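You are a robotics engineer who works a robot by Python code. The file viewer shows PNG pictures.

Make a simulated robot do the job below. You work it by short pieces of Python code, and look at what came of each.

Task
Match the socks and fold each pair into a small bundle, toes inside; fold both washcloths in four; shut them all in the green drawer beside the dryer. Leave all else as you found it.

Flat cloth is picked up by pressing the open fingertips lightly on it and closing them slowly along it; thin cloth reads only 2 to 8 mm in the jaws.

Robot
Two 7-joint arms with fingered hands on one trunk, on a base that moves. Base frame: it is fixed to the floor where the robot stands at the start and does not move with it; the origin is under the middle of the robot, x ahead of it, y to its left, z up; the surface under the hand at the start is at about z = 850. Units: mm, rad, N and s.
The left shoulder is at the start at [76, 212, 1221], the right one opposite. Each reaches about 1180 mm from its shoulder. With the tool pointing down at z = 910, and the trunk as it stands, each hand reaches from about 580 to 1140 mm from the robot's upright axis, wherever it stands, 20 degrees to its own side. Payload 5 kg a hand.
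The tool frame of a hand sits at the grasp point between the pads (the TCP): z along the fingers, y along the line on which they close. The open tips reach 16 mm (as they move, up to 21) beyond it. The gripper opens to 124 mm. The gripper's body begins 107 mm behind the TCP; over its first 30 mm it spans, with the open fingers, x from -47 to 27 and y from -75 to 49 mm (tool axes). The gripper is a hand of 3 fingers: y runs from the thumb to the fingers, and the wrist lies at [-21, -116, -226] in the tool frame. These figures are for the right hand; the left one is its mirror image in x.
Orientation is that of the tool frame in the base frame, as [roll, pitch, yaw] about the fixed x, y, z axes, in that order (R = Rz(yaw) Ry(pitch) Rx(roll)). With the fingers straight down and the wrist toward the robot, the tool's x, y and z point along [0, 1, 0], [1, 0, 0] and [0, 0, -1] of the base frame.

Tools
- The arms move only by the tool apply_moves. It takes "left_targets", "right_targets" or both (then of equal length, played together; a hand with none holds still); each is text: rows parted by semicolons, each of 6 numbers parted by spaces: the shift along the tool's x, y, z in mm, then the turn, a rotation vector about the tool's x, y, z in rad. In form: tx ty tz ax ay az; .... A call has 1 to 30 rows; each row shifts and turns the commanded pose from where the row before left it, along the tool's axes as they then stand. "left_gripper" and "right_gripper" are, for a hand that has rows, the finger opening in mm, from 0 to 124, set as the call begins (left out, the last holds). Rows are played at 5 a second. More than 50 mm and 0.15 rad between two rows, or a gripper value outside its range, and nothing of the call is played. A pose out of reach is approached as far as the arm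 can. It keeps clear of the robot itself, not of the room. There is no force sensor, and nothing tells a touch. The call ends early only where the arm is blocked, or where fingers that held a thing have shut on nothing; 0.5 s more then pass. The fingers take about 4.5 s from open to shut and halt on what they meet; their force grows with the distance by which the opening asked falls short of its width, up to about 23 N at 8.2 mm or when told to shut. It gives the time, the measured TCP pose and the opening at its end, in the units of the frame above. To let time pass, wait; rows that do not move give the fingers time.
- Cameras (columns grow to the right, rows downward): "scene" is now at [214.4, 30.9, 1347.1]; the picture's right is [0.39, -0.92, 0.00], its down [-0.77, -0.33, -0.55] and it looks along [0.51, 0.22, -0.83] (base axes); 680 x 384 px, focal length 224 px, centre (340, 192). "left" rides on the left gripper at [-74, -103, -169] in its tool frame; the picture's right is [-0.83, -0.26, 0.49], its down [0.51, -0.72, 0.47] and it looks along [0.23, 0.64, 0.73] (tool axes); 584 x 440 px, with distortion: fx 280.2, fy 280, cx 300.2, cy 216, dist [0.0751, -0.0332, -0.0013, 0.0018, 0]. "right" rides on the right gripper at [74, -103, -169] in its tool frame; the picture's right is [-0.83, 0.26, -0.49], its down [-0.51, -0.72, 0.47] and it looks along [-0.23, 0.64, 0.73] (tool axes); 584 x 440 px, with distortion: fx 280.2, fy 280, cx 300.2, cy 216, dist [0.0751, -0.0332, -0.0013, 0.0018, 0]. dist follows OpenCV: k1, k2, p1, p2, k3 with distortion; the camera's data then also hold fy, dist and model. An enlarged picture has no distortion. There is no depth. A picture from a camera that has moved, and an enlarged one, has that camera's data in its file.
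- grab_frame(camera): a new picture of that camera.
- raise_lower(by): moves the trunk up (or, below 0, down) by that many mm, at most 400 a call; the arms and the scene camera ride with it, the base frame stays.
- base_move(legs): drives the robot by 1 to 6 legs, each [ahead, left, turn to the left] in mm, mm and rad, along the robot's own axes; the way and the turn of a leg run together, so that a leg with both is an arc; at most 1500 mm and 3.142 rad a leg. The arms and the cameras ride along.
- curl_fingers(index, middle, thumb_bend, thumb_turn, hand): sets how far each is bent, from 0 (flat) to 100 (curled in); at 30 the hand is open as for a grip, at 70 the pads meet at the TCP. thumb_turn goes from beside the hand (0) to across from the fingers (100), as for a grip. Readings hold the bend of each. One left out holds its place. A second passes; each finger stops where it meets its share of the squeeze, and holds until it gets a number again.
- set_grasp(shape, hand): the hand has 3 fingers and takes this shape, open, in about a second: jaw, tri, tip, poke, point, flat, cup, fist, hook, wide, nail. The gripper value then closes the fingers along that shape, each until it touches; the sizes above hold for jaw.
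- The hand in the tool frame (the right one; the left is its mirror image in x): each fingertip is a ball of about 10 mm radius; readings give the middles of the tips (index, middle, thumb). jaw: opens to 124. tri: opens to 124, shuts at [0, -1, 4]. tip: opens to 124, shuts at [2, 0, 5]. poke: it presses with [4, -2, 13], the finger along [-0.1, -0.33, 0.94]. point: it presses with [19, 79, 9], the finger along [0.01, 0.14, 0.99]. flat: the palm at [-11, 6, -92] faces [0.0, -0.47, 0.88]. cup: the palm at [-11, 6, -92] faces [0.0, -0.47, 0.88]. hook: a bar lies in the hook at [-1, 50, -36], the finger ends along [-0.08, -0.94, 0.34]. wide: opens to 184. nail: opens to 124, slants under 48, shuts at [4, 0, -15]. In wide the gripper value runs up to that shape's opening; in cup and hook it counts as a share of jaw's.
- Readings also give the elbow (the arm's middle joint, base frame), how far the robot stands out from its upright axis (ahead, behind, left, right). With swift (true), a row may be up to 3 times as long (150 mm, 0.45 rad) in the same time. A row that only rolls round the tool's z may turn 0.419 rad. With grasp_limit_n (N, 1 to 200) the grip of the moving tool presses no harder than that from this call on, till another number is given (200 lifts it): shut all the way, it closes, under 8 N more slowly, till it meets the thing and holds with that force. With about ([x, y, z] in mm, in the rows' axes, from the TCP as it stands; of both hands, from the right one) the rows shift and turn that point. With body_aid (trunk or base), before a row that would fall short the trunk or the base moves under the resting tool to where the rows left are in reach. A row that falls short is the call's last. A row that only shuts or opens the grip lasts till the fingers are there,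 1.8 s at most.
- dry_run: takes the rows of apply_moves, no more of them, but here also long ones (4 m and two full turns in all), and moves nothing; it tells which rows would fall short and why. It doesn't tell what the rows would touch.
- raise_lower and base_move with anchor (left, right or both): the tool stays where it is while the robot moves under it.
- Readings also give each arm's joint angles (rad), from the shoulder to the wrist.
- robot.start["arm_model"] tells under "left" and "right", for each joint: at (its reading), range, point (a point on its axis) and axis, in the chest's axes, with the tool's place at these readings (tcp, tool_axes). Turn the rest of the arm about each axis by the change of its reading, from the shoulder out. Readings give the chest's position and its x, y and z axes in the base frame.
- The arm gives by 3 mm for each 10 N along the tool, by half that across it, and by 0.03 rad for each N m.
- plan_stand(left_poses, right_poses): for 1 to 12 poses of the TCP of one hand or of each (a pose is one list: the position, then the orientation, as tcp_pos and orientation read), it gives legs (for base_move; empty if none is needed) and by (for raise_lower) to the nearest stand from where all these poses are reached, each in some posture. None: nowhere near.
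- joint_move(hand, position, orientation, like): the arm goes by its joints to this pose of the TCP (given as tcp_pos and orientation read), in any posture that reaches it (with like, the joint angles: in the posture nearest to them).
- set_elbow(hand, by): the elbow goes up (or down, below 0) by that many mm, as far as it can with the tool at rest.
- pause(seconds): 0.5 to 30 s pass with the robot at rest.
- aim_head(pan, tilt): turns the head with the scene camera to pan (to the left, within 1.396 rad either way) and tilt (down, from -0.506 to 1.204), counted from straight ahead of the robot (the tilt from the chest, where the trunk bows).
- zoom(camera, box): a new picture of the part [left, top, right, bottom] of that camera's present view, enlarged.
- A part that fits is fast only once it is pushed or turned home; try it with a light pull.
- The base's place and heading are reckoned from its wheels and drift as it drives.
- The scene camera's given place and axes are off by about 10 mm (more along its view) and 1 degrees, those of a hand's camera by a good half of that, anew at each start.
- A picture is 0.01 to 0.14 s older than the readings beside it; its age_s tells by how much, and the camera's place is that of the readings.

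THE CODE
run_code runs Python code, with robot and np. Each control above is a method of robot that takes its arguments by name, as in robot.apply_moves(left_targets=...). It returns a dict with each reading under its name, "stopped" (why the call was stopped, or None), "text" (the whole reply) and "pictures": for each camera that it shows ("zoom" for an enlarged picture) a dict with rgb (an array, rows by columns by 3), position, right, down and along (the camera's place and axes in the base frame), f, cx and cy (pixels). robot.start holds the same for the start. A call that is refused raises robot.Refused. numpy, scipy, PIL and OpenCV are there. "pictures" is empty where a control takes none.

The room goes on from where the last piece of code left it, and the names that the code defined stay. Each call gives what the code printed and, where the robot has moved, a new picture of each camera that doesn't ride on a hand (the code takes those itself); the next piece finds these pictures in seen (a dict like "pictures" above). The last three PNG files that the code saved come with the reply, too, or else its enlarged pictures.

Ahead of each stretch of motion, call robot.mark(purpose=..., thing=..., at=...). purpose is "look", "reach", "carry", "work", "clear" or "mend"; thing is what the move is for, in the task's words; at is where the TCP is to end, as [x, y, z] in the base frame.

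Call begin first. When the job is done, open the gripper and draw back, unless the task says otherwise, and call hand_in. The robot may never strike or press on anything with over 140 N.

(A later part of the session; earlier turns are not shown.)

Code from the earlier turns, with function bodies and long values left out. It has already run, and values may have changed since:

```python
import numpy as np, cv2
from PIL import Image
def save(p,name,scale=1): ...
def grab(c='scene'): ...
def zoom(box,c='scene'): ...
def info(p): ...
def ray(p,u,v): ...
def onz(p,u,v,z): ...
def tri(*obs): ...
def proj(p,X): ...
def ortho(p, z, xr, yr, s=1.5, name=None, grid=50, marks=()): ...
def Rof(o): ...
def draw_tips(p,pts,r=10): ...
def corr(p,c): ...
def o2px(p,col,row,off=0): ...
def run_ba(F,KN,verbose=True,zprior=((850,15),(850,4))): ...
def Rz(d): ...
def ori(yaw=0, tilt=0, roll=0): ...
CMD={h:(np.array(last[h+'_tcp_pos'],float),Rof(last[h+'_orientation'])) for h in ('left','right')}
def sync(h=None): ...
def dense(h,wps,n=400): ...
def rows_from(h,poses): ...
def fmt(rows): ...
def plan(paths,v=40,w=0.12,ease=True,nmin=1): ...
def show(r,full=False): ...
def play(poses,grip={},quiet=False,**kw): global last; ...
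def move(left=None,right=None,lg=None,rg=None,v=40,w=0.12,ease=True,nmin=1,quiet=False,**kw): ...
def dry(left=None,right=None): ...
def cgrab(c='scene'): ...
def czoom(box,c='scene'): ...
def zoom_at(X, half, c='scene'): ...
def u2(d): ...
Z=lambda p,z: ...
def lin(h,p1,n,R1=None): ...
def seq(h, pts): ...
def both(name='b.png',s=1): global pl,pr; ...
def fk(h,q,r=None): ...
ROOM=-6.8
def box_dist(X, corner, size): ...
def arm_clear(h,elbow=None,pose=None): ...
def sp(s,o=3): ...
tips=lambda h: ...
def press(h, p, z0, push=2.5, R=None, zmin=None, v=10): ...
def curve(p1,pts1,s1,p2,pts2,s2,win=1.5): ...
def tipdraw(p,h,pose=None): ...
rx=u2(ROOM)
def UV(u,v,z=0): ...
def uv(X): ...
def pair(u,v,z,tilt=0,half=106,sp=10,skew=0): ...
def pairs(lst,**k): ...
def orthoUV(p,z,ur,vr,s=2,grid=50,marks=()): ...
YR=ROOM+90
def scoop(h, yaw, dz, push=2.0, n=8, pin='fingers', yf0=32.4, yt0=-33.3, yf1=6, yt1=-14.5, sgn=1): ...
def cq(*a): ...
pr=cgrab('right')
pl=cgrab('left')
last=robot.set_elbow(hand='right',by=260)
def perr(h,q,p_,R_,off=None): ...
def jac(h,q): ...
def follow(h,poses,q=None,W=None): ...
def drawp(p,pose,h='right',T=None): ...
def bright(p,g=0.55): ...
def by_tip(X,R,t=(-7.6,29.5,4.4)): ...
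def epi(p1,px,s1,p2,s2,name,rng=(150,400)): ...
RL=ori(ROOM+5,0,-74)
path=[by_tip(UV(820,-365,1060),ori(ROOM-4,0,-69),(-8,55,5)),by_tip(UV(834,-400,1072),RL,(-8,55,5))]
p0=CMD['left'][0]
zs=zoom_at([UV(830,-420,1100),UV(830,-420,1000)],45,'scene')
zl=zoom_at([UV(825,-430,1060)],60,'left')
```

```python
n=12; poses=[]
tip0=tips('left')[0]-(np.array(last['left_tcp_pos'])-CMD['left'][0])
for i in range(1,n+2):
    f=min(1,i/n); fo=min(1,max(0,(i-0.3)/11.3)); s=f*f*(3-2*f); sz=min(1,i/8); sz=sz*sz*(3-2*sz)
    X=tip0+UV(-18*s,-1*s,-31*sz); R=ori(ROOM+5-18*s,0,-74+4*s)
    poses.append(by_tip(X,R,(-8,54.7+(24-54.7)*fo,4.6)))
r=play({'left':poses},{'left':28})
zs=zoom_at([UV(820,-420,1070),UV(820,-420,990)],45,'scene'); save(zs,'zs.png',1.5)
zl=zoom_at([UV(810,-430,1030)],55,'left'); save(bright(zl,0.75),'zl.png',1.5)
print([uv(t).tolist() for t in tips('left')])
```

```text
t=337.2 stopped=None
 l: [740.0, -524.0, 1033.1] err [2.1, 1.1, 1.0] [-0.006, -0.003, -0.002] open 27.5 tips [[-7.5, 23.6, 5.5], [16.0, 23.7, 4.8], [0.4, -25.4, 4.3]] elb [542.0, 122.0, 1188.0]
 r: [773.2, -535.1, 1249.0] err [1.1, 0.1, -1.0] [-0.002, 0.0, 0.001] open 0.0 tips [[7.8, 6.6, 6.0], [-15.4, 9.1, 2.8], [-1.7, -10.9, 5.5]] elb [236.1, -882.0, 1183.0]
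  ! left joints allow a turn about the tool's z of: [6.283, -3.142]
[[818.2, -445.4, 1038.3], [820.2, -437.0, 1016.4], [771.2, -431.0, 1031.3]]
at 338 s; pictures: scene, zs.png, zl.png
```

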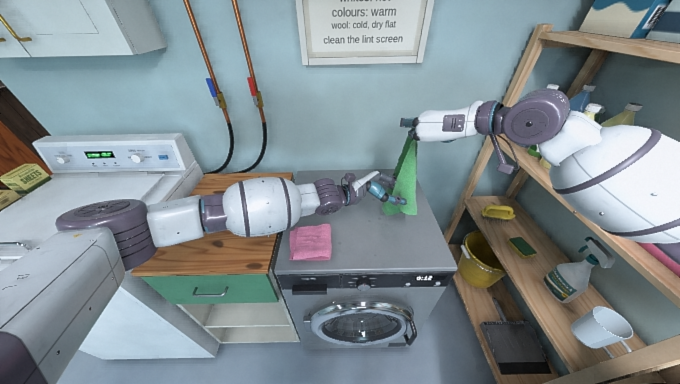

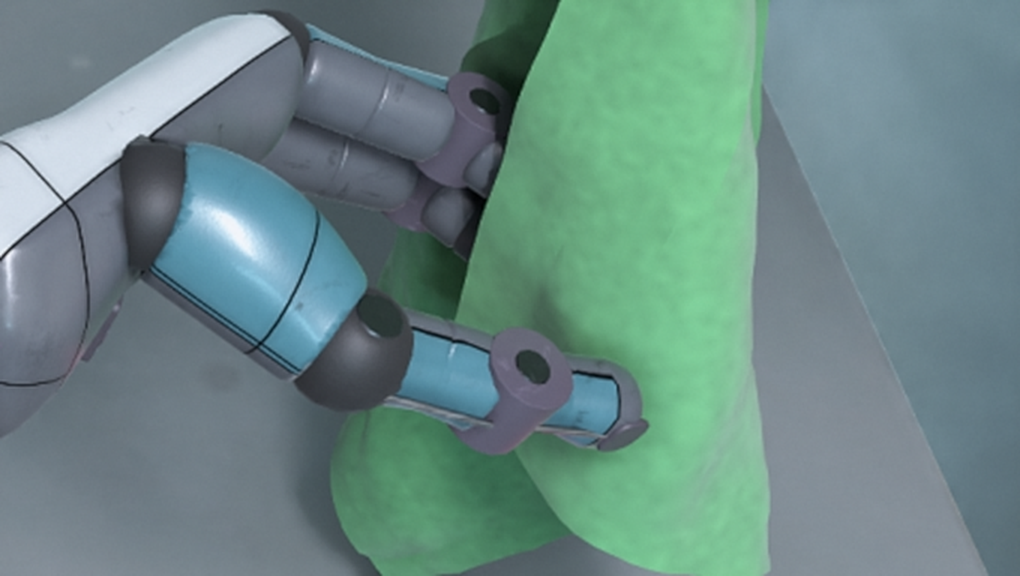

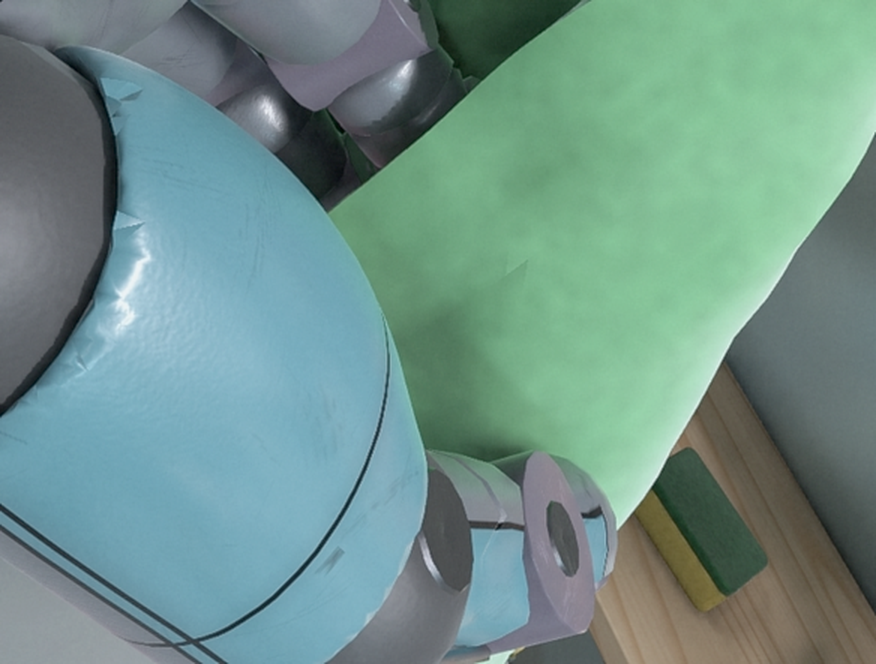

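```python
p0,R0l=CMD['left']
p1=p0-R0l[:,2]*11+np.array([0,0,-11.])+R0l[:,1]*2
r=play({'left':seq('left',[(p1,3)])},quiet=True)
r=play({'left':seq('left',[(p1+R0l[:,1]*6,4),(p1+R0l[:,1]*6,3)])},{'left':0})
zs=zoom_at([UV(820,-420,1070),UV(820,-420,990)],45,'scene'); save(zs,'zs.png',1.5)
zl=zoom_at([CMD['left'][0]],55,'left'); save(bright(zl,0.75),'zl.png',1.5)
print([uv(t).tolist() for t in tips('left')])
```

```text
t=340.5 stopped=None
 l: [750.3, -516.8, 1026.3] err [1.4, 1.3, 1.4] [0.001, -0.001, 0.001] open 0.0 tips [[-14.3, 2.4, 4.9], [14.9, 4.3, 4.2], [-0.9, -11.0, 3.6]] elb [548.9, 121.1, 1206.1]
 r: [773.1, -535.1, 1249.0] err [1.0, 0.1, -1.0] [-0.002, 0.0, 0.001] open 0.0 tips [[7.8, 6.6, 6.0], [-15.4, 9.1, 2.8], [-1.7, -10.9, 5.5]] elb [236.1, -882.0, 1183.0]
  ! left joints allow a turn about the tool's z of: [6.283, -3.142]
[[806.4, -434.1, 1038.1], [810.7, -424.2, 1010.9], [794.7, -425.4, 1025.9]]
at 341 s; pictures: scene, zs.png, zl.png
```

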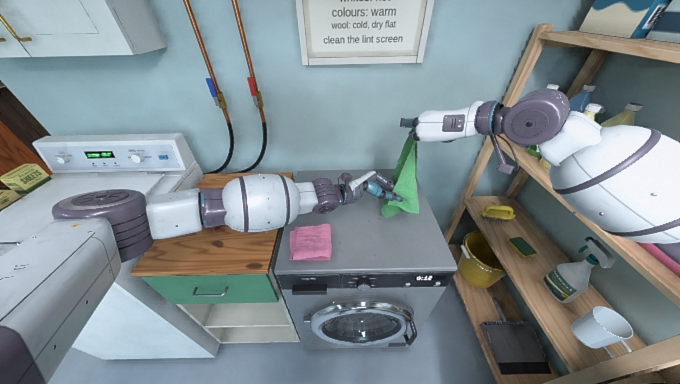

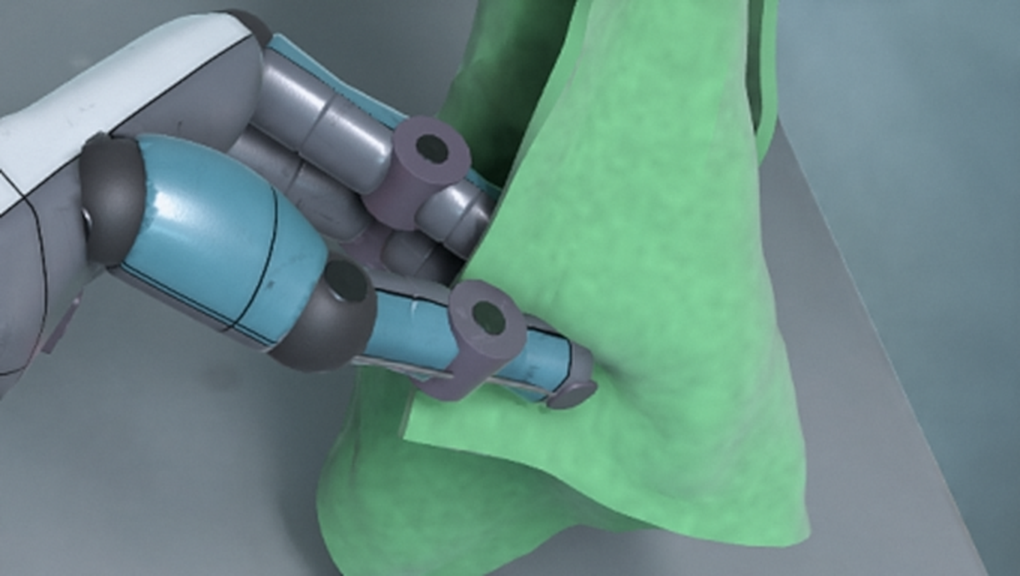

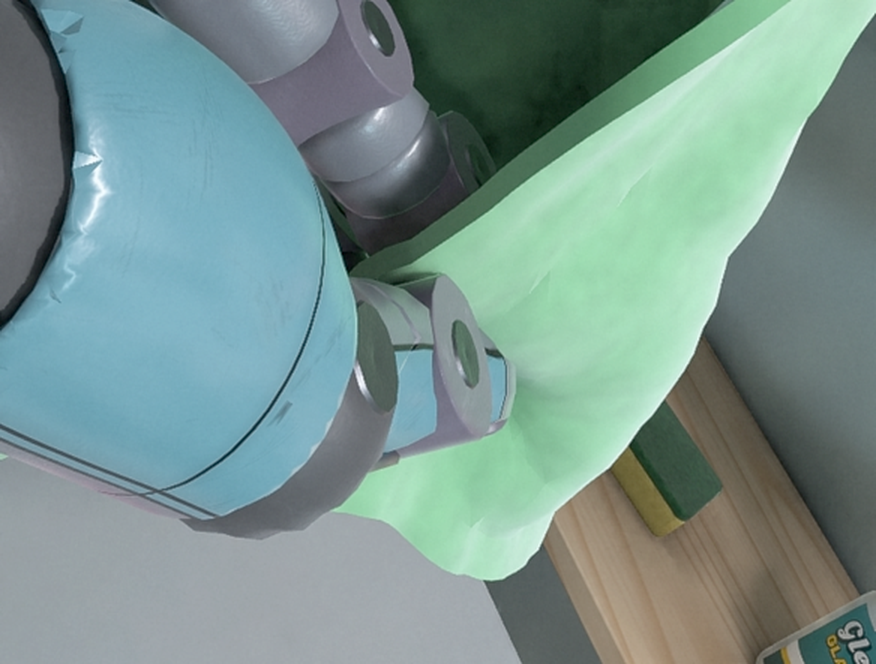

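```python
VC=-508; HALF=109
def spread_path(uh,zc=1172):
    pl0,Rl0=CMD['left']; pr0,Rr0=CMD['right']; c0=(pl0+pr0)/2; d0=(pr0-pl0); L0=np.linalg.norm(d0); d0=d0/L0
    (pl1,Rl1),(pr1,Rr1)=pair(uh,VC,zc,0,HALF); pl1=pl1-[0,0,7]; pr1=pr1+[0,0,7]
    c1=(pl1+pr1)/2; d1=pr1-pl1; L1=np.linalg.norm(d1); d1/=L1; om=np.arccos(d0@d1); Lp=[];Rp=[]
    for f in np.linspace(0,1,6)[1:]:
        d=(np.sin((1-f)*om)*d0+np.sin(f*om)*d1)/np.sin(om); L=L0+(L1-L0)*f-18*np.sin(np.pi*f); c=c0+(c1-c0)*f+np.array([0,0,12*np.sin(np.pi*f)])
        Lp.append((c-d*L/2,ori(ROOM-13+3*f,0,-70*(1-f)))); Rp.append((c+d*L/2,ori(ROOM+95-85*f,4*(1-f),-65*(1-f))))
    return Lp,Rp
FAR=860; S=FAR-947
Lp,Rp=spread_path(975+S)
lay=[(975+S,VC,1150),(950+S,VC,1118),(900+S,VC,1075),(820+S,VC,1015),(745+S,VC,972)]
fold=[(790+S,VC,982,-10),(845+S,VC,968,-24),(895+S,VC,925,-37),(928+S,VC,879,-45)]
A_=pairs(lay+fold,half=HALF)
dry(left=Lp+A_['left'],right=Rp+A_['right'])
Q=plan({'left':Lp+A_['left'],'right':Rp+A_['right']},40,0.12)
for h in ('left','right'):
    F=follow(h,Q[h])
    for k in range(0,len(F),4): print(h,uv(Q[h][k][0]).round(),F[k][0].round(2),F[k][1].round(),min(arm_clear(h,F[k][1],Q[h][k]).items(),key=lambda x:x[1]))
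```

```text
every row is in reach
left fingertips at the last pose, as now bent (base frame): [[786.0, -504.0, 872.0], [794.0, -479.0, 874.0], [780.0, -490.0, 884.0]]
right fingertips at the last pose, as now bent (base frame): [[762.0, -703.0, 870.0], [767.0, -728.0, 871.0], [752.0, -714.0, 883.0]]
left [ 807. -424. 1028.] [ 1.54  0.53 -1.69  1.62  0.88 -0.05  1.76] [ 551.  121. 1212.] ('dryer', 182)
left [ 825. -408. 1060.] [ 1.8   0.51 -1.86  1.67  0.96 -0.26  1.73] [ 573.  110. 1315.] ('dryer', 273)
left [ 846. -398. 1095.] [ 2.04  0.42 -2.01  1.66  1.15 -0.44  1.61] [ 579.   68. 1420.] ('dryer', 359)
left [ 866. -395. 1128.] [ 2.19  0.28 -2.08  1.59  1.32 -0.66  1.45] [ 572.   10. 1490.] ('dryer', 427)
left [ 888. -399. 1165.] [ 2.28  0.13 -2.11  1.46  1.44 -0.88  1.28] [ 558.  -62. 1533.] ('dryer', 480)
left [ 810. -399. 1072.] [ 2.26  0.12 -2.19  1.69  1.21 -0.87  1.61] [ 563.  -66. 1521.] ('dryer', 388)
left [ 676. -399.  982.] [ 2.19  0.08 -2.23  1.97  0.92 -1.01  2.02] [ 573.  -84. 1489.] ('dryer', 302)
left [ 742. -399.  974.] [ 2.14  0.07 -2.22  1.59  1.57 -0.87  1.35] [ 579.  -92. 1466.] ('dryer', 316)
left [ 833. -399.  892.] [ 1.77 -0.13 -2.11  0.72  2.01 -1.26  0.6 ] [ 573. -188. 1293.] ('dryer', 227)
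right [ 832. -446. 1250.] [ 1.1   1.02 -0.61  2.05  1.32 -0.75 -1.17] [ 238. -882. 1186.] ('shelf', 80)
right [ 846. -497. 1251.] [ 1.23  0.98 -0.64  2.    1.11 -1.06 -0.71] [ 270. -875. 1205.] ('shelf', 79)
right [ 860. -543. 1239.] [ 1.32  0.92 -0.66  1.88  1.05 -1.31 -0.38] [ 303. -860. 1215.] ('shelf', 92)
right [ 874. -583. 1215.] [ 1.34  0.88 -0.65  1.73  1.03 -1.44 -0.08] [ 319. -850. 1214.] ('shelf', 104)
right [ 888. -617. 1183.] [ 1.29  0.87 -0.59  1.61  1.02 -1.47  0.23] [ 317. -847. 1199.] ('shelf', 107)
right [ 810. -617. 1072.] [ 0.99  1.02 -0.55  1.84  1.   -1.3   0.37] [ 219. -881. 1164.] ('shelf', 89)
right [ 676. -617.  982.] [ 0.58  1.29 -0.48  2.13  0.92 -1.02  0.59] [  90. -923. 1213.] ('shelf', 117)
right [ 742. -617.  974.] [ 0.95  0.98 -0.63  1.79  1.05 -1.51  0.35] [ 223. -869. 1142.] ('shelf', 98)
right [ 833. -617.  892.] [ 1.23  0.63 -0.84  1.08  1.   -1.72  0.08] [ 382. -760. 1134.] ('shelf', 201)
at 343 s; pictures: scene
```

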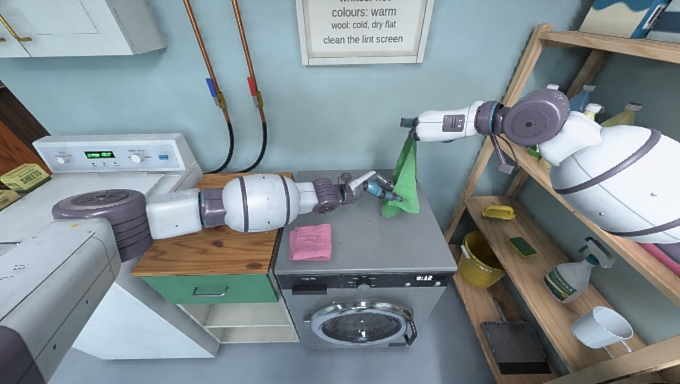

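```python
robot.mark(purpose='work',thing='green washcloth, spread by two corners',at=Lp[-1][0].tolist())
r=move(left=Lp,right=Rp,v=22,w=0.09); print(arm_clear('left'),arm_clear('right'))
zs=zoom_at([UV(888,-400,1170),UV(888,-620,1170),UV(888,-400,880),UV(888,-620,880)],50,'scene'); save(zs,'zs.png',1.5)
both('b.png',1.3)
```

```text
t=347.7 stopped=None
 l: [835.5, -500.4, 1165.7] err [1.0, 0.9, 0.7] [0.002, 0.0, 0.002] open 0.0 tips [[-10.2, 6.3, 6.0], [15.7, 5.5, 4.9], [1.8, -8.9, 4.1]] elb [567.9, -52.0, 1510.1]
 r: [810.7, -716.7, 1177.9] err [2.0, 1.1, -1.1] [-0.002, 0.002, 0.002] open 0.0 tips [[12.9, 6.2, 5.5], [-15.4, 9.1, 2.8], [-2.4, -7.9, 3.9]] elb [316.1, -846.0, 1199.1]
  ! left joints allow a turn about the tool's z of: [2.269, -1.92]
  ! right joints allow a turn about the tool's z of: [2.967, -2.094]
{'washer': 654, 'cab': 549, 'dryer': 481, 'sink': 664, 'shelf': 562} {'washer': 1158, 'cab': 788, 'dryer': 377, 'sink': 247, 'shelf': 107}
at 348 s; pictures: scene, zs.png, b.png
```

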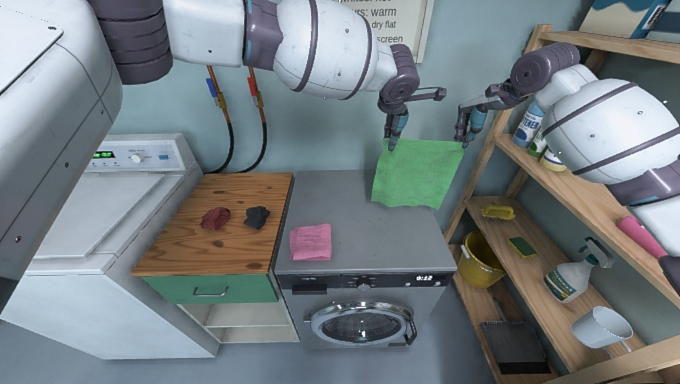

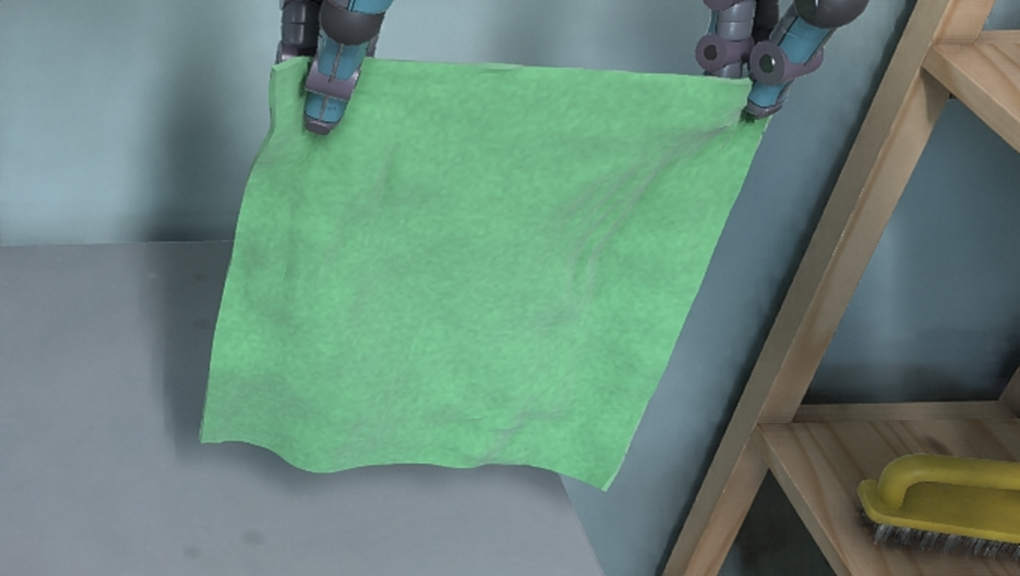

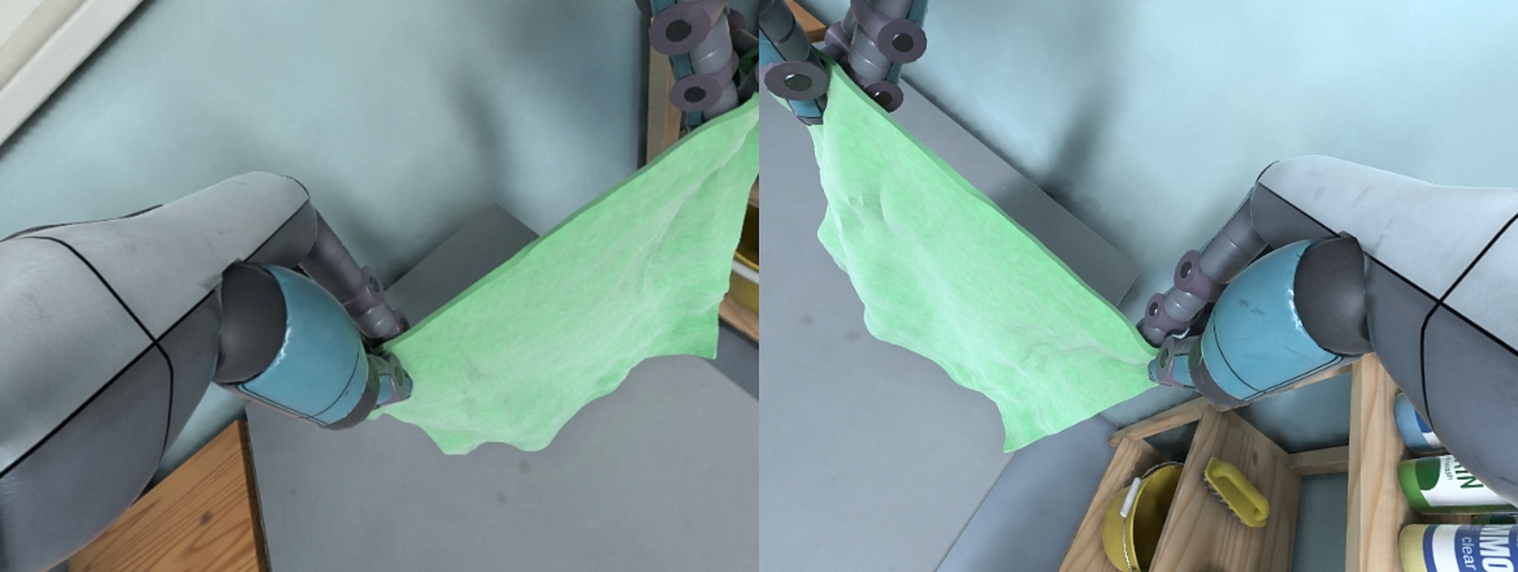

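```python
BR,e=tri((zs,606/1.5,490/1.5),(pr,1005/1.3-584,452/1.3),(pl,716/1.3,358/1.3)); print('BR',uv(BR),e)
BL,e=tri((zs,202/1.5,441/1.5),(pr,818/1.3-584,236/1.3)); print('BL',uv(BL),e)
def onu(p,a,b,u0):
    o,d=ray(p,a,b); return o+(u0-o@rx)/(d@rx)*d
for n,a in [('TL',(272,68)),('top1',(380,58)),('top2',(550,66)),('top3',(735,78)),('R',(768,120)),('Lmid',(232,250)),('Rmid',(690,310)),('Bmid',(420,464))]:
    print(n,uv(onu(zs,a[0]/1.5,a[1]/1.5,890)))
print('edge',uv(onz(zs,561/1.5,478/1.5,850)),uv(onz(zs,602/1.5,570/1.5,850)))
```

```text
BR [ 852.3 -595.7  915.5] [3.3, 4.2, 1.8]
BL [ 897.2 -339.8  940. ] [18.9, 18.9]
TL [ 890.  -368.9 1186.8]
top1 [ 890.  -423.7 1191.3]
top2 [ 890.  -512.1 1185. ]
top3 [ 890.  -609.9 1176.3]
R [ 890.  -635.4 1151.2]
Lmid [ 890.  -358.  1073.6]
Rmid [ 890.  -632.5 1025. ]
Bmid [ 890.  -494.7  902.3]
edge [ 928.  -610.7  850. ] [ 842.9 -610.5  850. ]
at 348 s; pictures: none, as the robot has not moved
```

```python
a=zoom_at([CMD['right'][0]],35,'scene'); b=zoom_at([CMD['right'][0]],30,'right'); c=zoom_at([CMD['right'][0]],35,'left')
save(a,'zs.png',1.2); save(b,'zr.png',1.2); save(c,'zl.png',1.2)
```

```text
at 350 s; pictures: zs.png, zr.png, zl.png
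```

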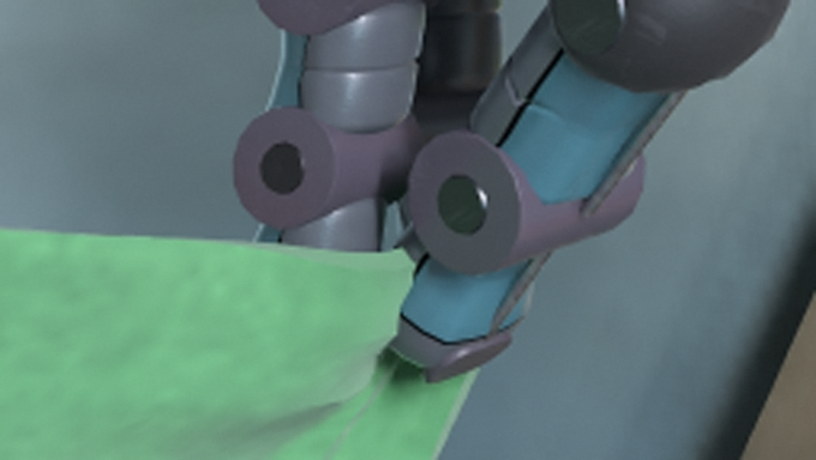

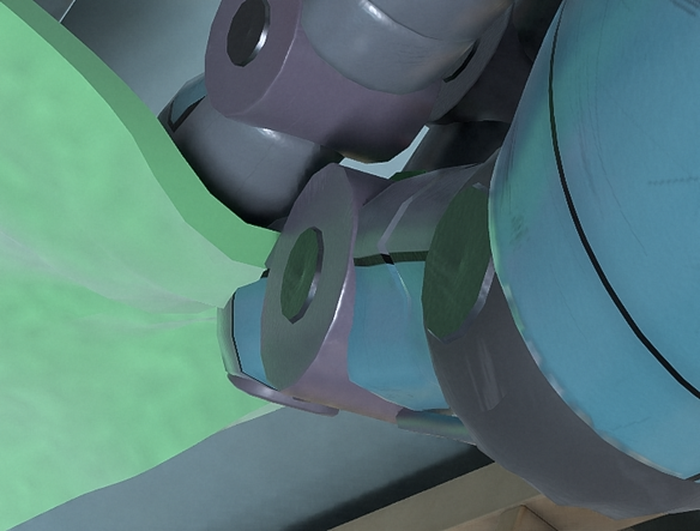

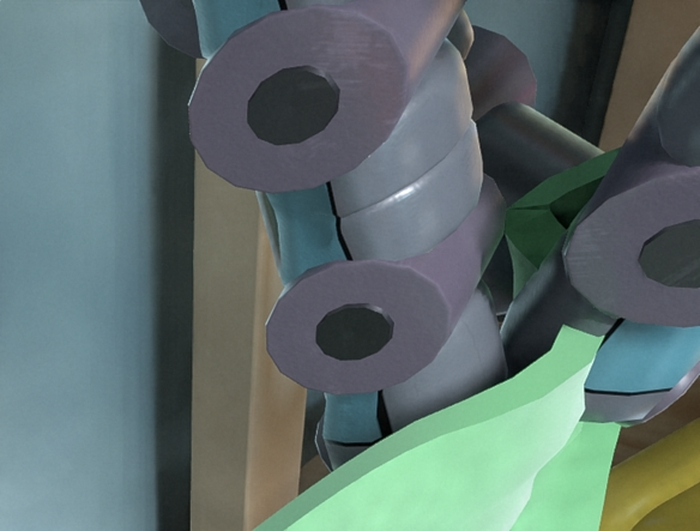

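```python
VC=-514
def gp(lst,d=12,half=108):
    L=[];Rr=[]
    for a in lst:
        (p1,R1),(p2,R2)=pair(a[0],VC,a[1],a[2] if len(a)>2 else 0,half)
        L.append((p1+R1[:,2]*d,R1)); Rr.append((p2-R2[:,2]*d,R2))
    return dict(left=L,right=Rr)
lay=[(975+S,1146),(950+S,1113),(900+S,1071),(820+S,1012),(745+S,970)]
A_=gp(lay)
robot.mark(purpose='work',thing='green washcloth, lay it down',at=A_['right'][-1][0].tolist())
r=move(**A_,v=20); print(arm_clear('left'),arm_clear('right'))
ps=cgrab('scene'); zs=zoom_at([UV(650,-380,980),UV(650,-640,980),UV(900,-360,850),UV(900,-650,850)],40,'scene'); save(zs,'zs.png',1.5)
both('b.png',1.3)
```

```text
t=354.6 stopped=None
 l: [606.6, -481.1, 958.8] err [1.3, -0.0, 0.8] [-0.002, -0.003, 0.002] open 0.0 tips [[-10.2, 6.3, 6.0], [15.7, 5.5, 4.9], [1.8, -8.9, 4.1]] elb [598.1, -34.1, 1367.1]
 r: [581.2, -695.1, 981.3] err [1.5, 0.4, -0.7] [-0.008, -0.0, 0.002] open 0.0 tips [[12.9, 6.2, 5.5], [-15.4, 9.1, 2.8], [-2.1, -6.9, 3.8]] elb [75.2, -929.8, 1238.0]
  ! left joints allow a turn about the tool's z of: [1.222, -1.571]
  ! right joints allow a turn about the tool's z of: [2.269, -3.665]
{'washer': 533, 'cab': 386, 'dryer': 282, 'sink': 398, 'shelf': 555} {'washer': 1105, 'cab': 707, 'dryer': 308, 'sink': 256, 'shelf': 115}
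at 355 s; pictures: scene, zs.png, b.png
```

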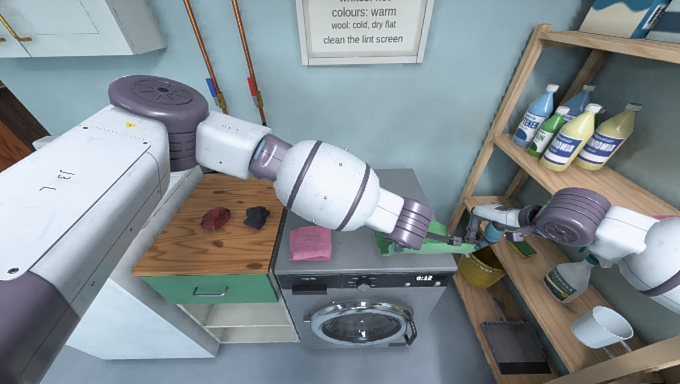

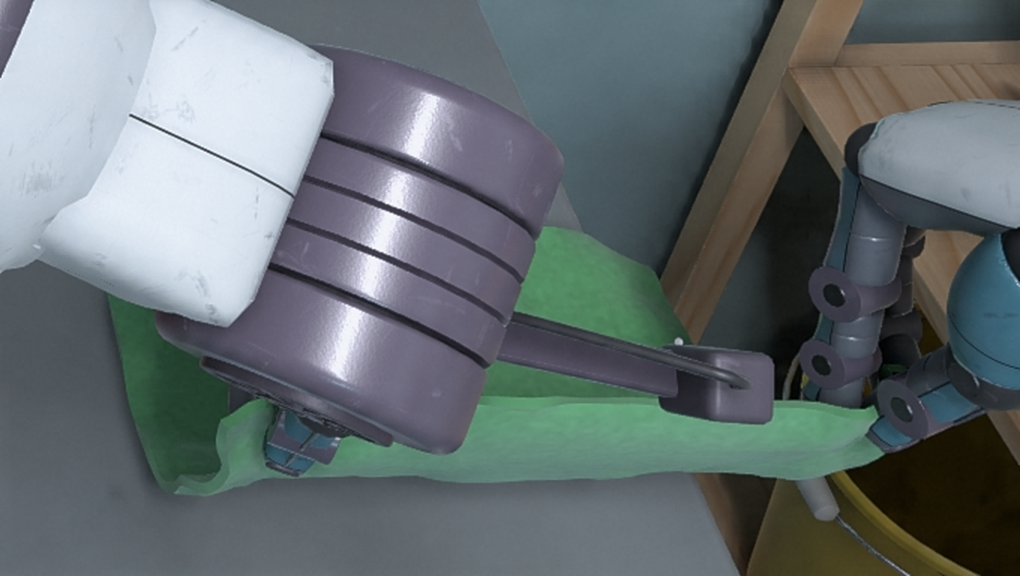

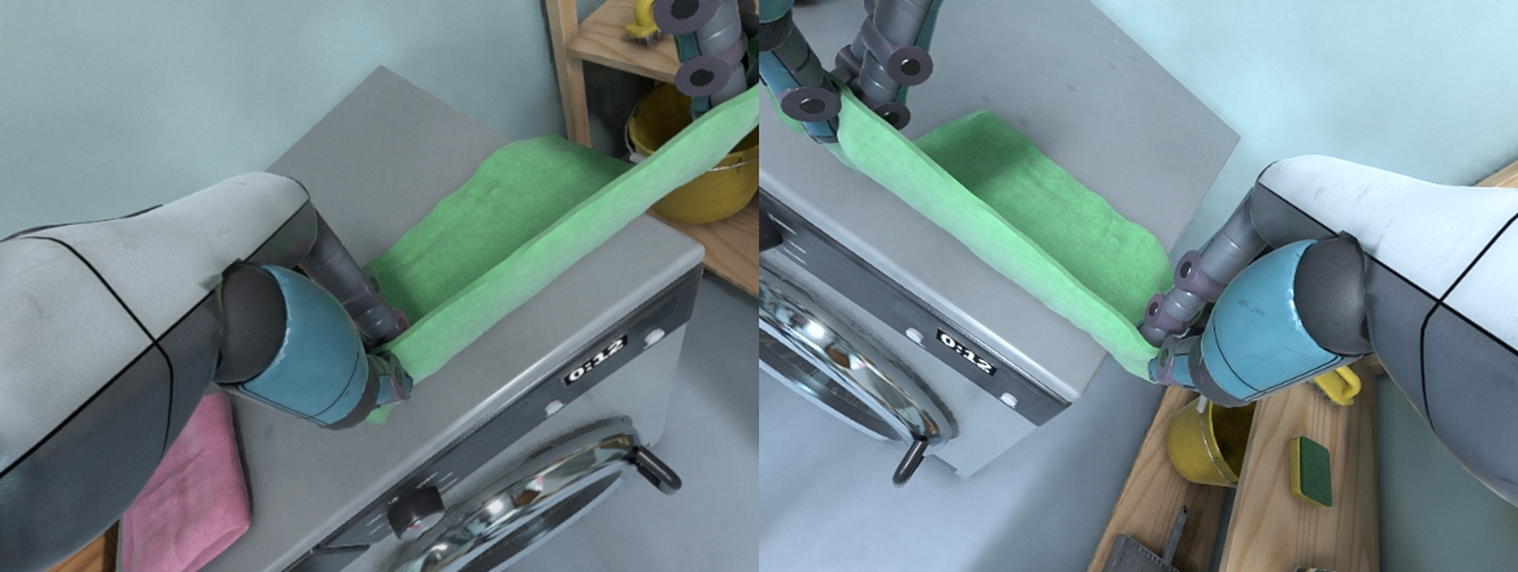

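```python
zl=zoom_at([UV(860,-380,855),UV(860,-650,855),UV(760,-650,855)],25,'left'); zr=zoom_at([UV(860,-360,855),UV(860,-640,855),UV(760,-400,855)],25,'right')
a=orthoUV(zl,855,(720,920),(-700,-320),2.4,25); b=orthoUV(zr,855,(720,920),(-700,-320),2.4,25); c=orthoUV(zs,855,(720,920),(-700,-320),2.4,25)
print(type(a))
Image.fromarray(np.vstack([np.array(a),np.array(b)])).save('a.png'); Image.fromarray(np.array(c)).save('c.png')
```

```text
<class 'numpy.ndarray'>
at 355 s; pictures: a.png, c.png
```

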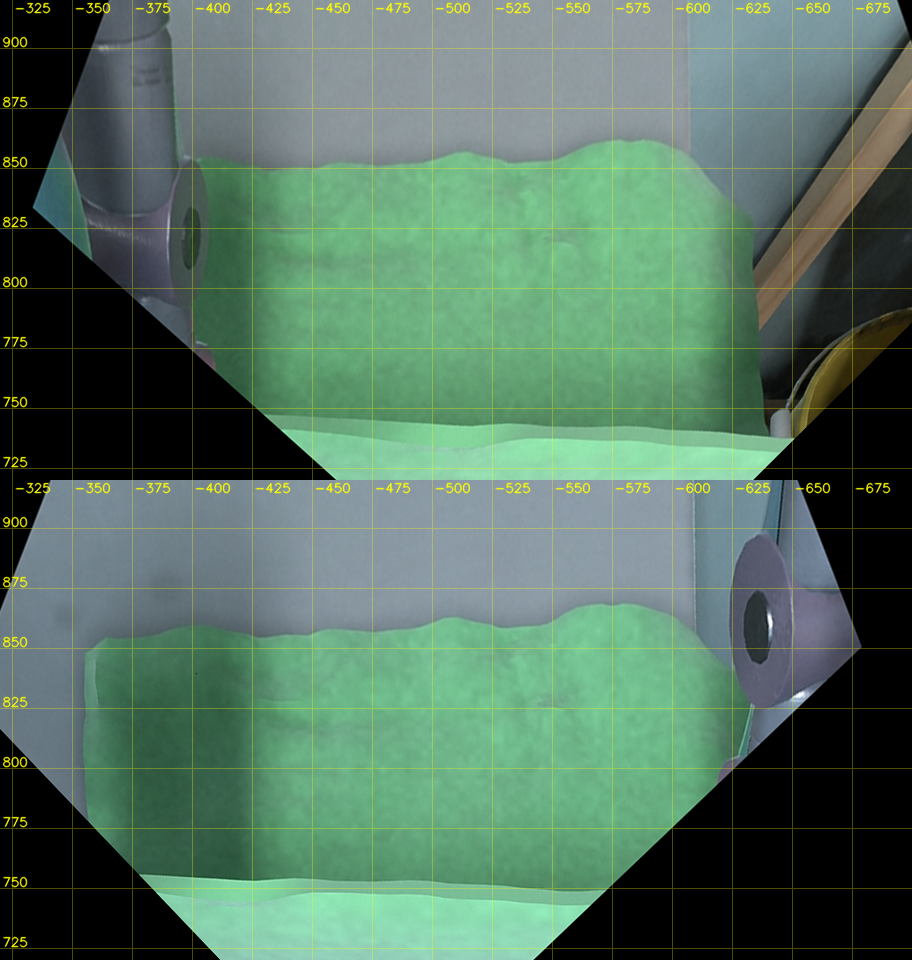

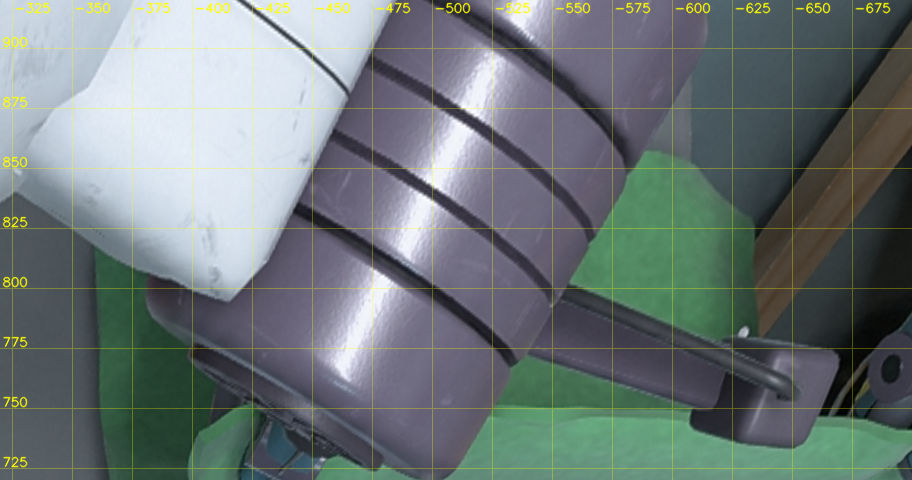

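```python
S2=837-928
rows=[(790+S2,980,-10,-511,(2,12)),(845+S2,966,-24,-507,(7,10)),(895+S2,924,-37,-503,(12,6)),(928+S2,878,-45,-502,(15,1.5))]
L=[];Rr=[]
for u_,z_,t_,vc,(du,dz) in rows:
    (p1,R1),(p2,R2)=pair(u_,vc,z_,t_,108)
    L.append((p1-UV(du,0,dz),R1)); Rr.append((p2+UV(du,0,dz),R2))
dry(left=L,right=Rr)
robot.mark(purpose='work',thing='green washcloth, first fold',at=Rr[-1][0].tolist())
r=move(left=L,right=Rr,v=18,w=0.08); print(arm_clear('left'),arm_clear('right'))
zs=zoom_at([UV(690,-340,880),UV(690,-660,880),UV(900,-340,850),UV(900,-660,850)],30,'scene'); save(zs,'zs.png',1.5)
both('b.png',1.3)
```

```text
every row is in reach
left fingertips at the last pose, as now bent (base frame): [[768.0, -497.0, 869.0], [776.0, -472.0, 870.0], [763.0, -483.0, 881.0]]
right fingertips at the last pose, as now bent (base frame): [[774.0, -693.0, 871.0], [780.0, -722.0, 870.0], [767.0, -708.0, 881.0]]
t=358.2 stopped=None
 l: [769.7, -489.0, 878.3] err [0.1, -0.4, 1.8] [-0.002, -0.001, -0.002] open 0.0 tips [[-10.2, 6.3, 6.0], [15.7, 5.5, 4.9], [1.8, -8.9, 4.1]] elb [569.1, -170.0, 1241.9]
 r: [775.7, -704.9, 878.9] err [1.9, 1.7, -0.6] [0.003, -0.0, -0.0] open 0.0 tips [[9.7, 4.8, 6.2], [-16.1, 10.8, 4.0], [-4.9, -7.8, 3.2]] elb [413.1, -727.9, 1140.1]
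  ! left joints allow a turn about the tool's z of: [0.873, -0.698]
  ! right joints allow a turn about the tool's z of: [0.873, -0.698]
{'washer': 574, 'cab': 337, 'dryer': 208, 'sink': 561, 'shelf': 533} {'washer': 1042, 'cab': 622, 'dryer': 203, 'sink': 223, 'shelf': 236}
at 358 s; pictures: scene, zs.png, b.png
```

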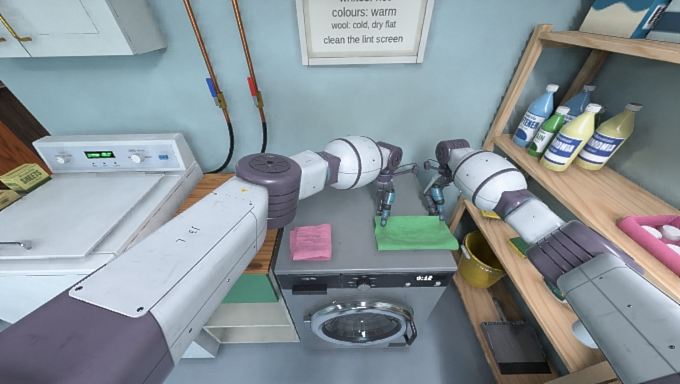

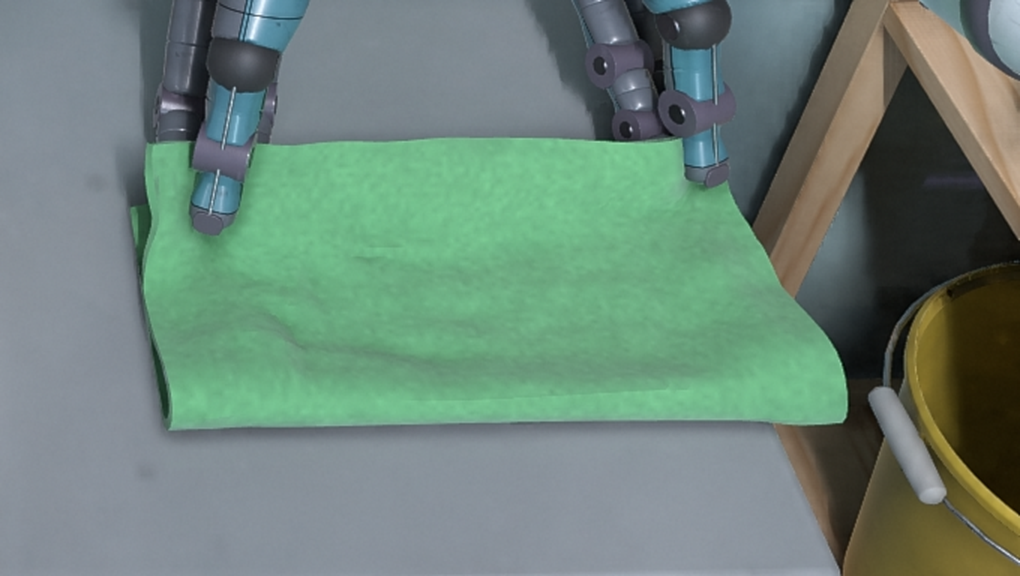

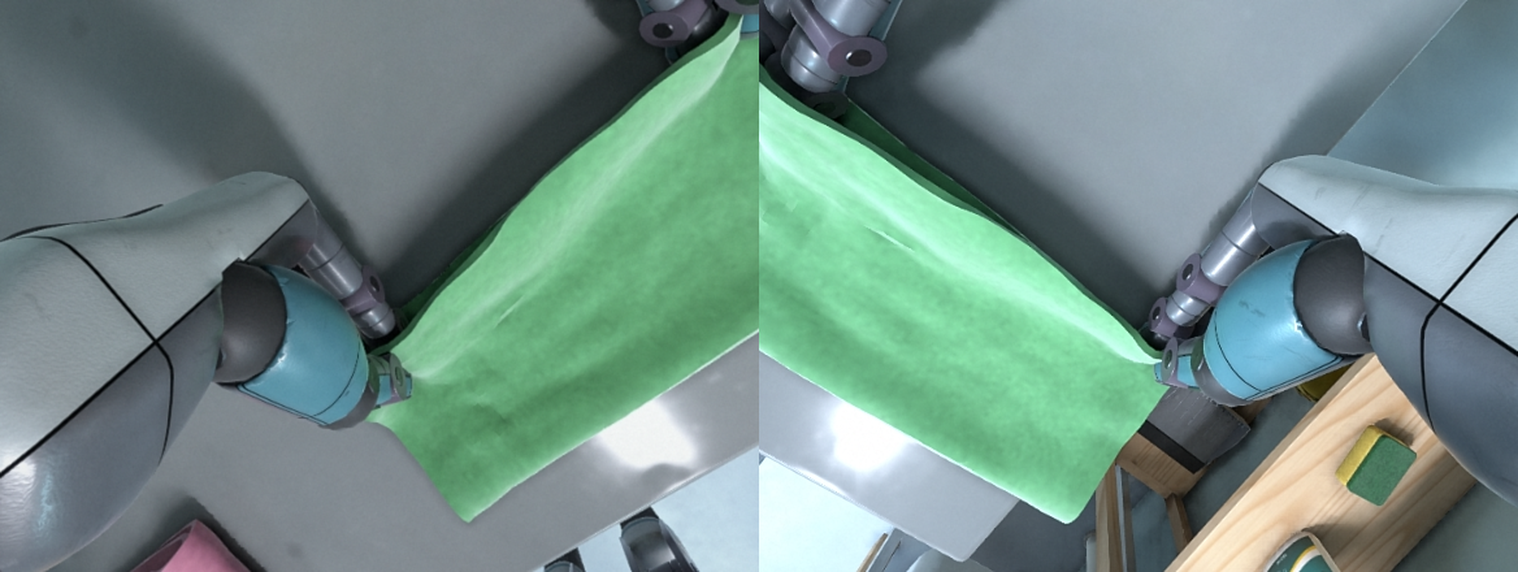

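```python
te=cq(zs,[(275,144),(350,141),(430,138),(520,137),(600,139),(660,140)],1.5,pr,[(768-584*1.3,72),(850-584*1.3,130),(930-584*1.3,185),(1010-584*1.3,230),(1080-584*1.3,290),(1140-584*1.3,345)],1.3,2)
print('lower far-left',uv(onz(pr,848/1.3-584,97/1.3,853)),uv(onz(zs,131/1.5,207/1.5,855)))
print('lower far edge',[uv(onz(pr,a/1.3-584,b/1.3,854)).tolist() for a,b in [(900,140),(960,185),(1000,220)]],[uv(onz(pl,a/1.3,b/1.3,854)).tolist() for a,b in [(410,305),(450,265),(500,220)]])
print('fold L,R',uv(onz(zs,168/1.5,425/1.5,866)),uv(onz(zs,845/1.5,418/1.5,862)))
print(uv(tri((zs,168/1.5,427/1.5),(pl,468/1.3,521/1.3))[0]),uv(tri((zs,843/1.5,421/1.5),(pr,1068/1.3-584,522/1.3))[0]))
print('top-left corner',uv(onz(zs,146/1.5,146/1.5,895)))
```

```text
[[840.3, -420.3, 899.2], [842.8, -454.1, 897.8], [848.1, -491.9, 893.3], [849.0, -532.3, 892.2], [847.6, -568.3, 891.6], [845.7, -589.8, 891.6]]
lower far-left [ 842.7 -402.8  853. ] [ 843.9 -360.2  855. ]
lower far edge [[842.8, -430.9, 854.0], [844.6, -463.9, 854.0], [843.8, -489.7, 854.0]] [[840.7, -421.5, 854.0], [843.5, -455.6, 854.0], [844.6, -492.6, 854.0]]
fold L,R [ 716.5 -359.3  866. ] [ 718.2 -634.6  862. ]
[ 717.3 -359.6  863.5] [ 722.4 -640.   855.1]
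top-left corner [ 844.2 -363.9  895. ]
at 358 s; pictures: none, as the robot has not moved
```

```python
(pL,RL_),(pR,RR_)=CMD['left'],CMD['right']
d=UV(-10,3,0)
r=move(left=[(pL+d+[0,0,0.8],RL_)],right=[(pR+d,RR_)],v=8,quiet=True)
pL=CMD['left'][0]; pR=CMD['right'][0]
robot.mark(purpose='clear',thing='green washcloth',at=(pR+UV(60,0,70)).tolist())
def rel(h,p): return seq(h,[(p+UV(4,0,5),2),(p+UV(20,0,8),2),(p+UV(44,0,14),2),(p+UV(62,0,34),1),(p+UV(70,0,62),1),(p+UV(70,0,80),1)])
r=play({'left':rel('left',pL),'right':rel('right',pR)},{'left':16,'right':16}); print(arm_clear('left'),arm_clear('right'))
zs=zoom_at([UV(690,-340,880),UV(690,-660,880),UV(900,-340,850),UV(900,-660,850)],30,'scene'); save(zs,'zs.png',1.5)
both('b.png',1.3)
```

```text
t=362.2 stopped=None
 l: [823.9, -489.6, 921.8] err [-5.6, 3.1, -35.5] [-0.002, -0.0, -0.002] open 19.0 tips [[-9.4, 18.4, 4.7], [16.0, 17.7, 5.5], [0.3, -19.0, 2.3]] elb [530.1, -270.0, 1249.1]
 r: [834.0, -709.9, 941.0] err [0.3, 0.8, -18.5] [0.0, -0.001, -0.001] open 14.8 tips [[7.8, 17.3, 4.8], [-16.1, 17.7, 5.3], [-0.2, -19.2, 4.3]] elb [472.1, -678.0, 1201.1]
  ! left hand out of reach, approached as far as the arm can: row 8 (row 8: the arm is stretched; short by 20.0 mm and 0.0 rad)
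  ! left joints allow a turn about the tool's z of: [0.175, 0.0]
  ! right joints allow a turn about the tool's z of: [0.873, -0.175]
{'washer': 672, 'cab': 391, 'dryer': 289, 'sink': 542, 'shelf': 536} {'washer': 1038, 'cab': 638, 'dryer': 273, 'sink': 304, 'shelf': 286}
at 362 s; pictures: scene, zs.png, b.png
```

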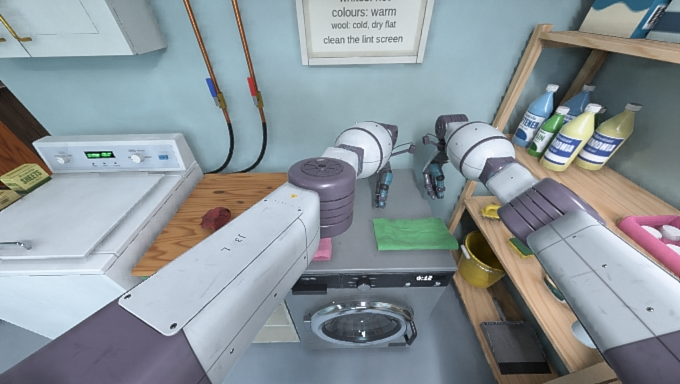

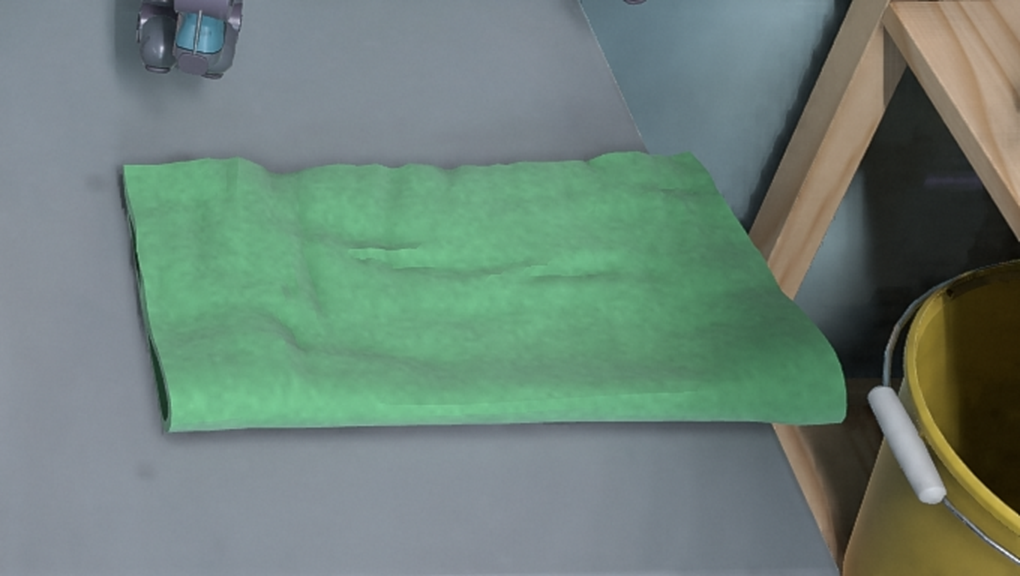

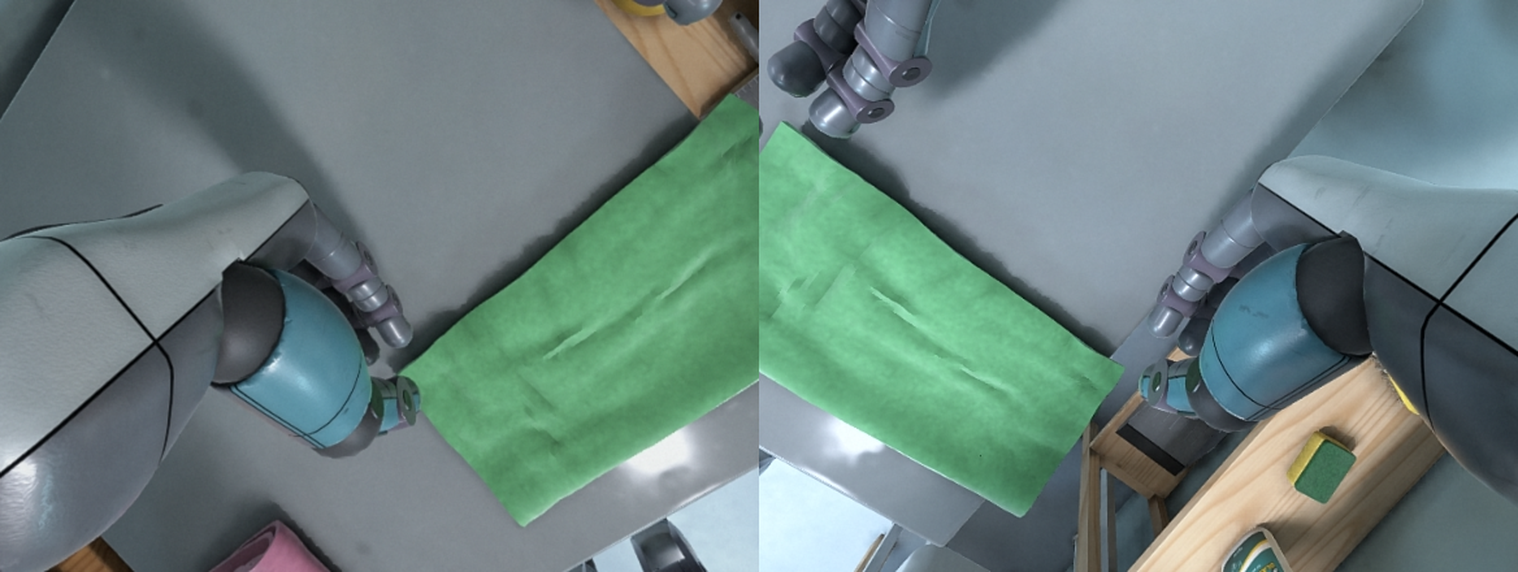

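```python
sync()
zr=zoom_at([UV(860,-640,858),UV(715,-650,858),UV(790,-560,858)],25,'right')
a=orthoUV(zs,859,(690,900),(-700,-320),2.4,25); b=orthoUV(zr,859,(690,900),(-700,-320),2.4,25)
Image.fromarray(np.vstack([a,b])).save('a.png'); save(zr,'zr.png',1.4)
print(YR)
UC=790
rp=[(UV(860,-640,960),ori(ROOM+45,-5)),(UV(UC,-660,905),ori(YR,40)),(UV(UC,-655,855),ori(YR,57)),(UV(UC,-615,865),ori(YR,57))]
f2=[(-608,900,46),(-580,945,30),(-540,968,12),(-490,968,-8),(-440,938,-28),(-398,900,-48),(-384,883,-56)]
dry(right=rp+[(UV(UC,v_,z_),ori(YR,t_)) for v_,z_,t_ in f2])
```

```text
83.2
right hand would fall short: row 3, 10, 11 (row 3: joint 6 at its end (1 is at the shoulder); short by 20.0 mm and 0.122 rad; the last pose is in reach with the trunk moved by -250.0 mm; with body_aid the robot looks for a place from which the rows are in reach)
right fingertips at the last pose, as now bent (base frame): [[733.0, -469.0, 867.0], [756.0, -471.0, 866.0], [738.0, -489.0, 897.0]]
at 362 s; pictures: scene, a.png, zr.png
```

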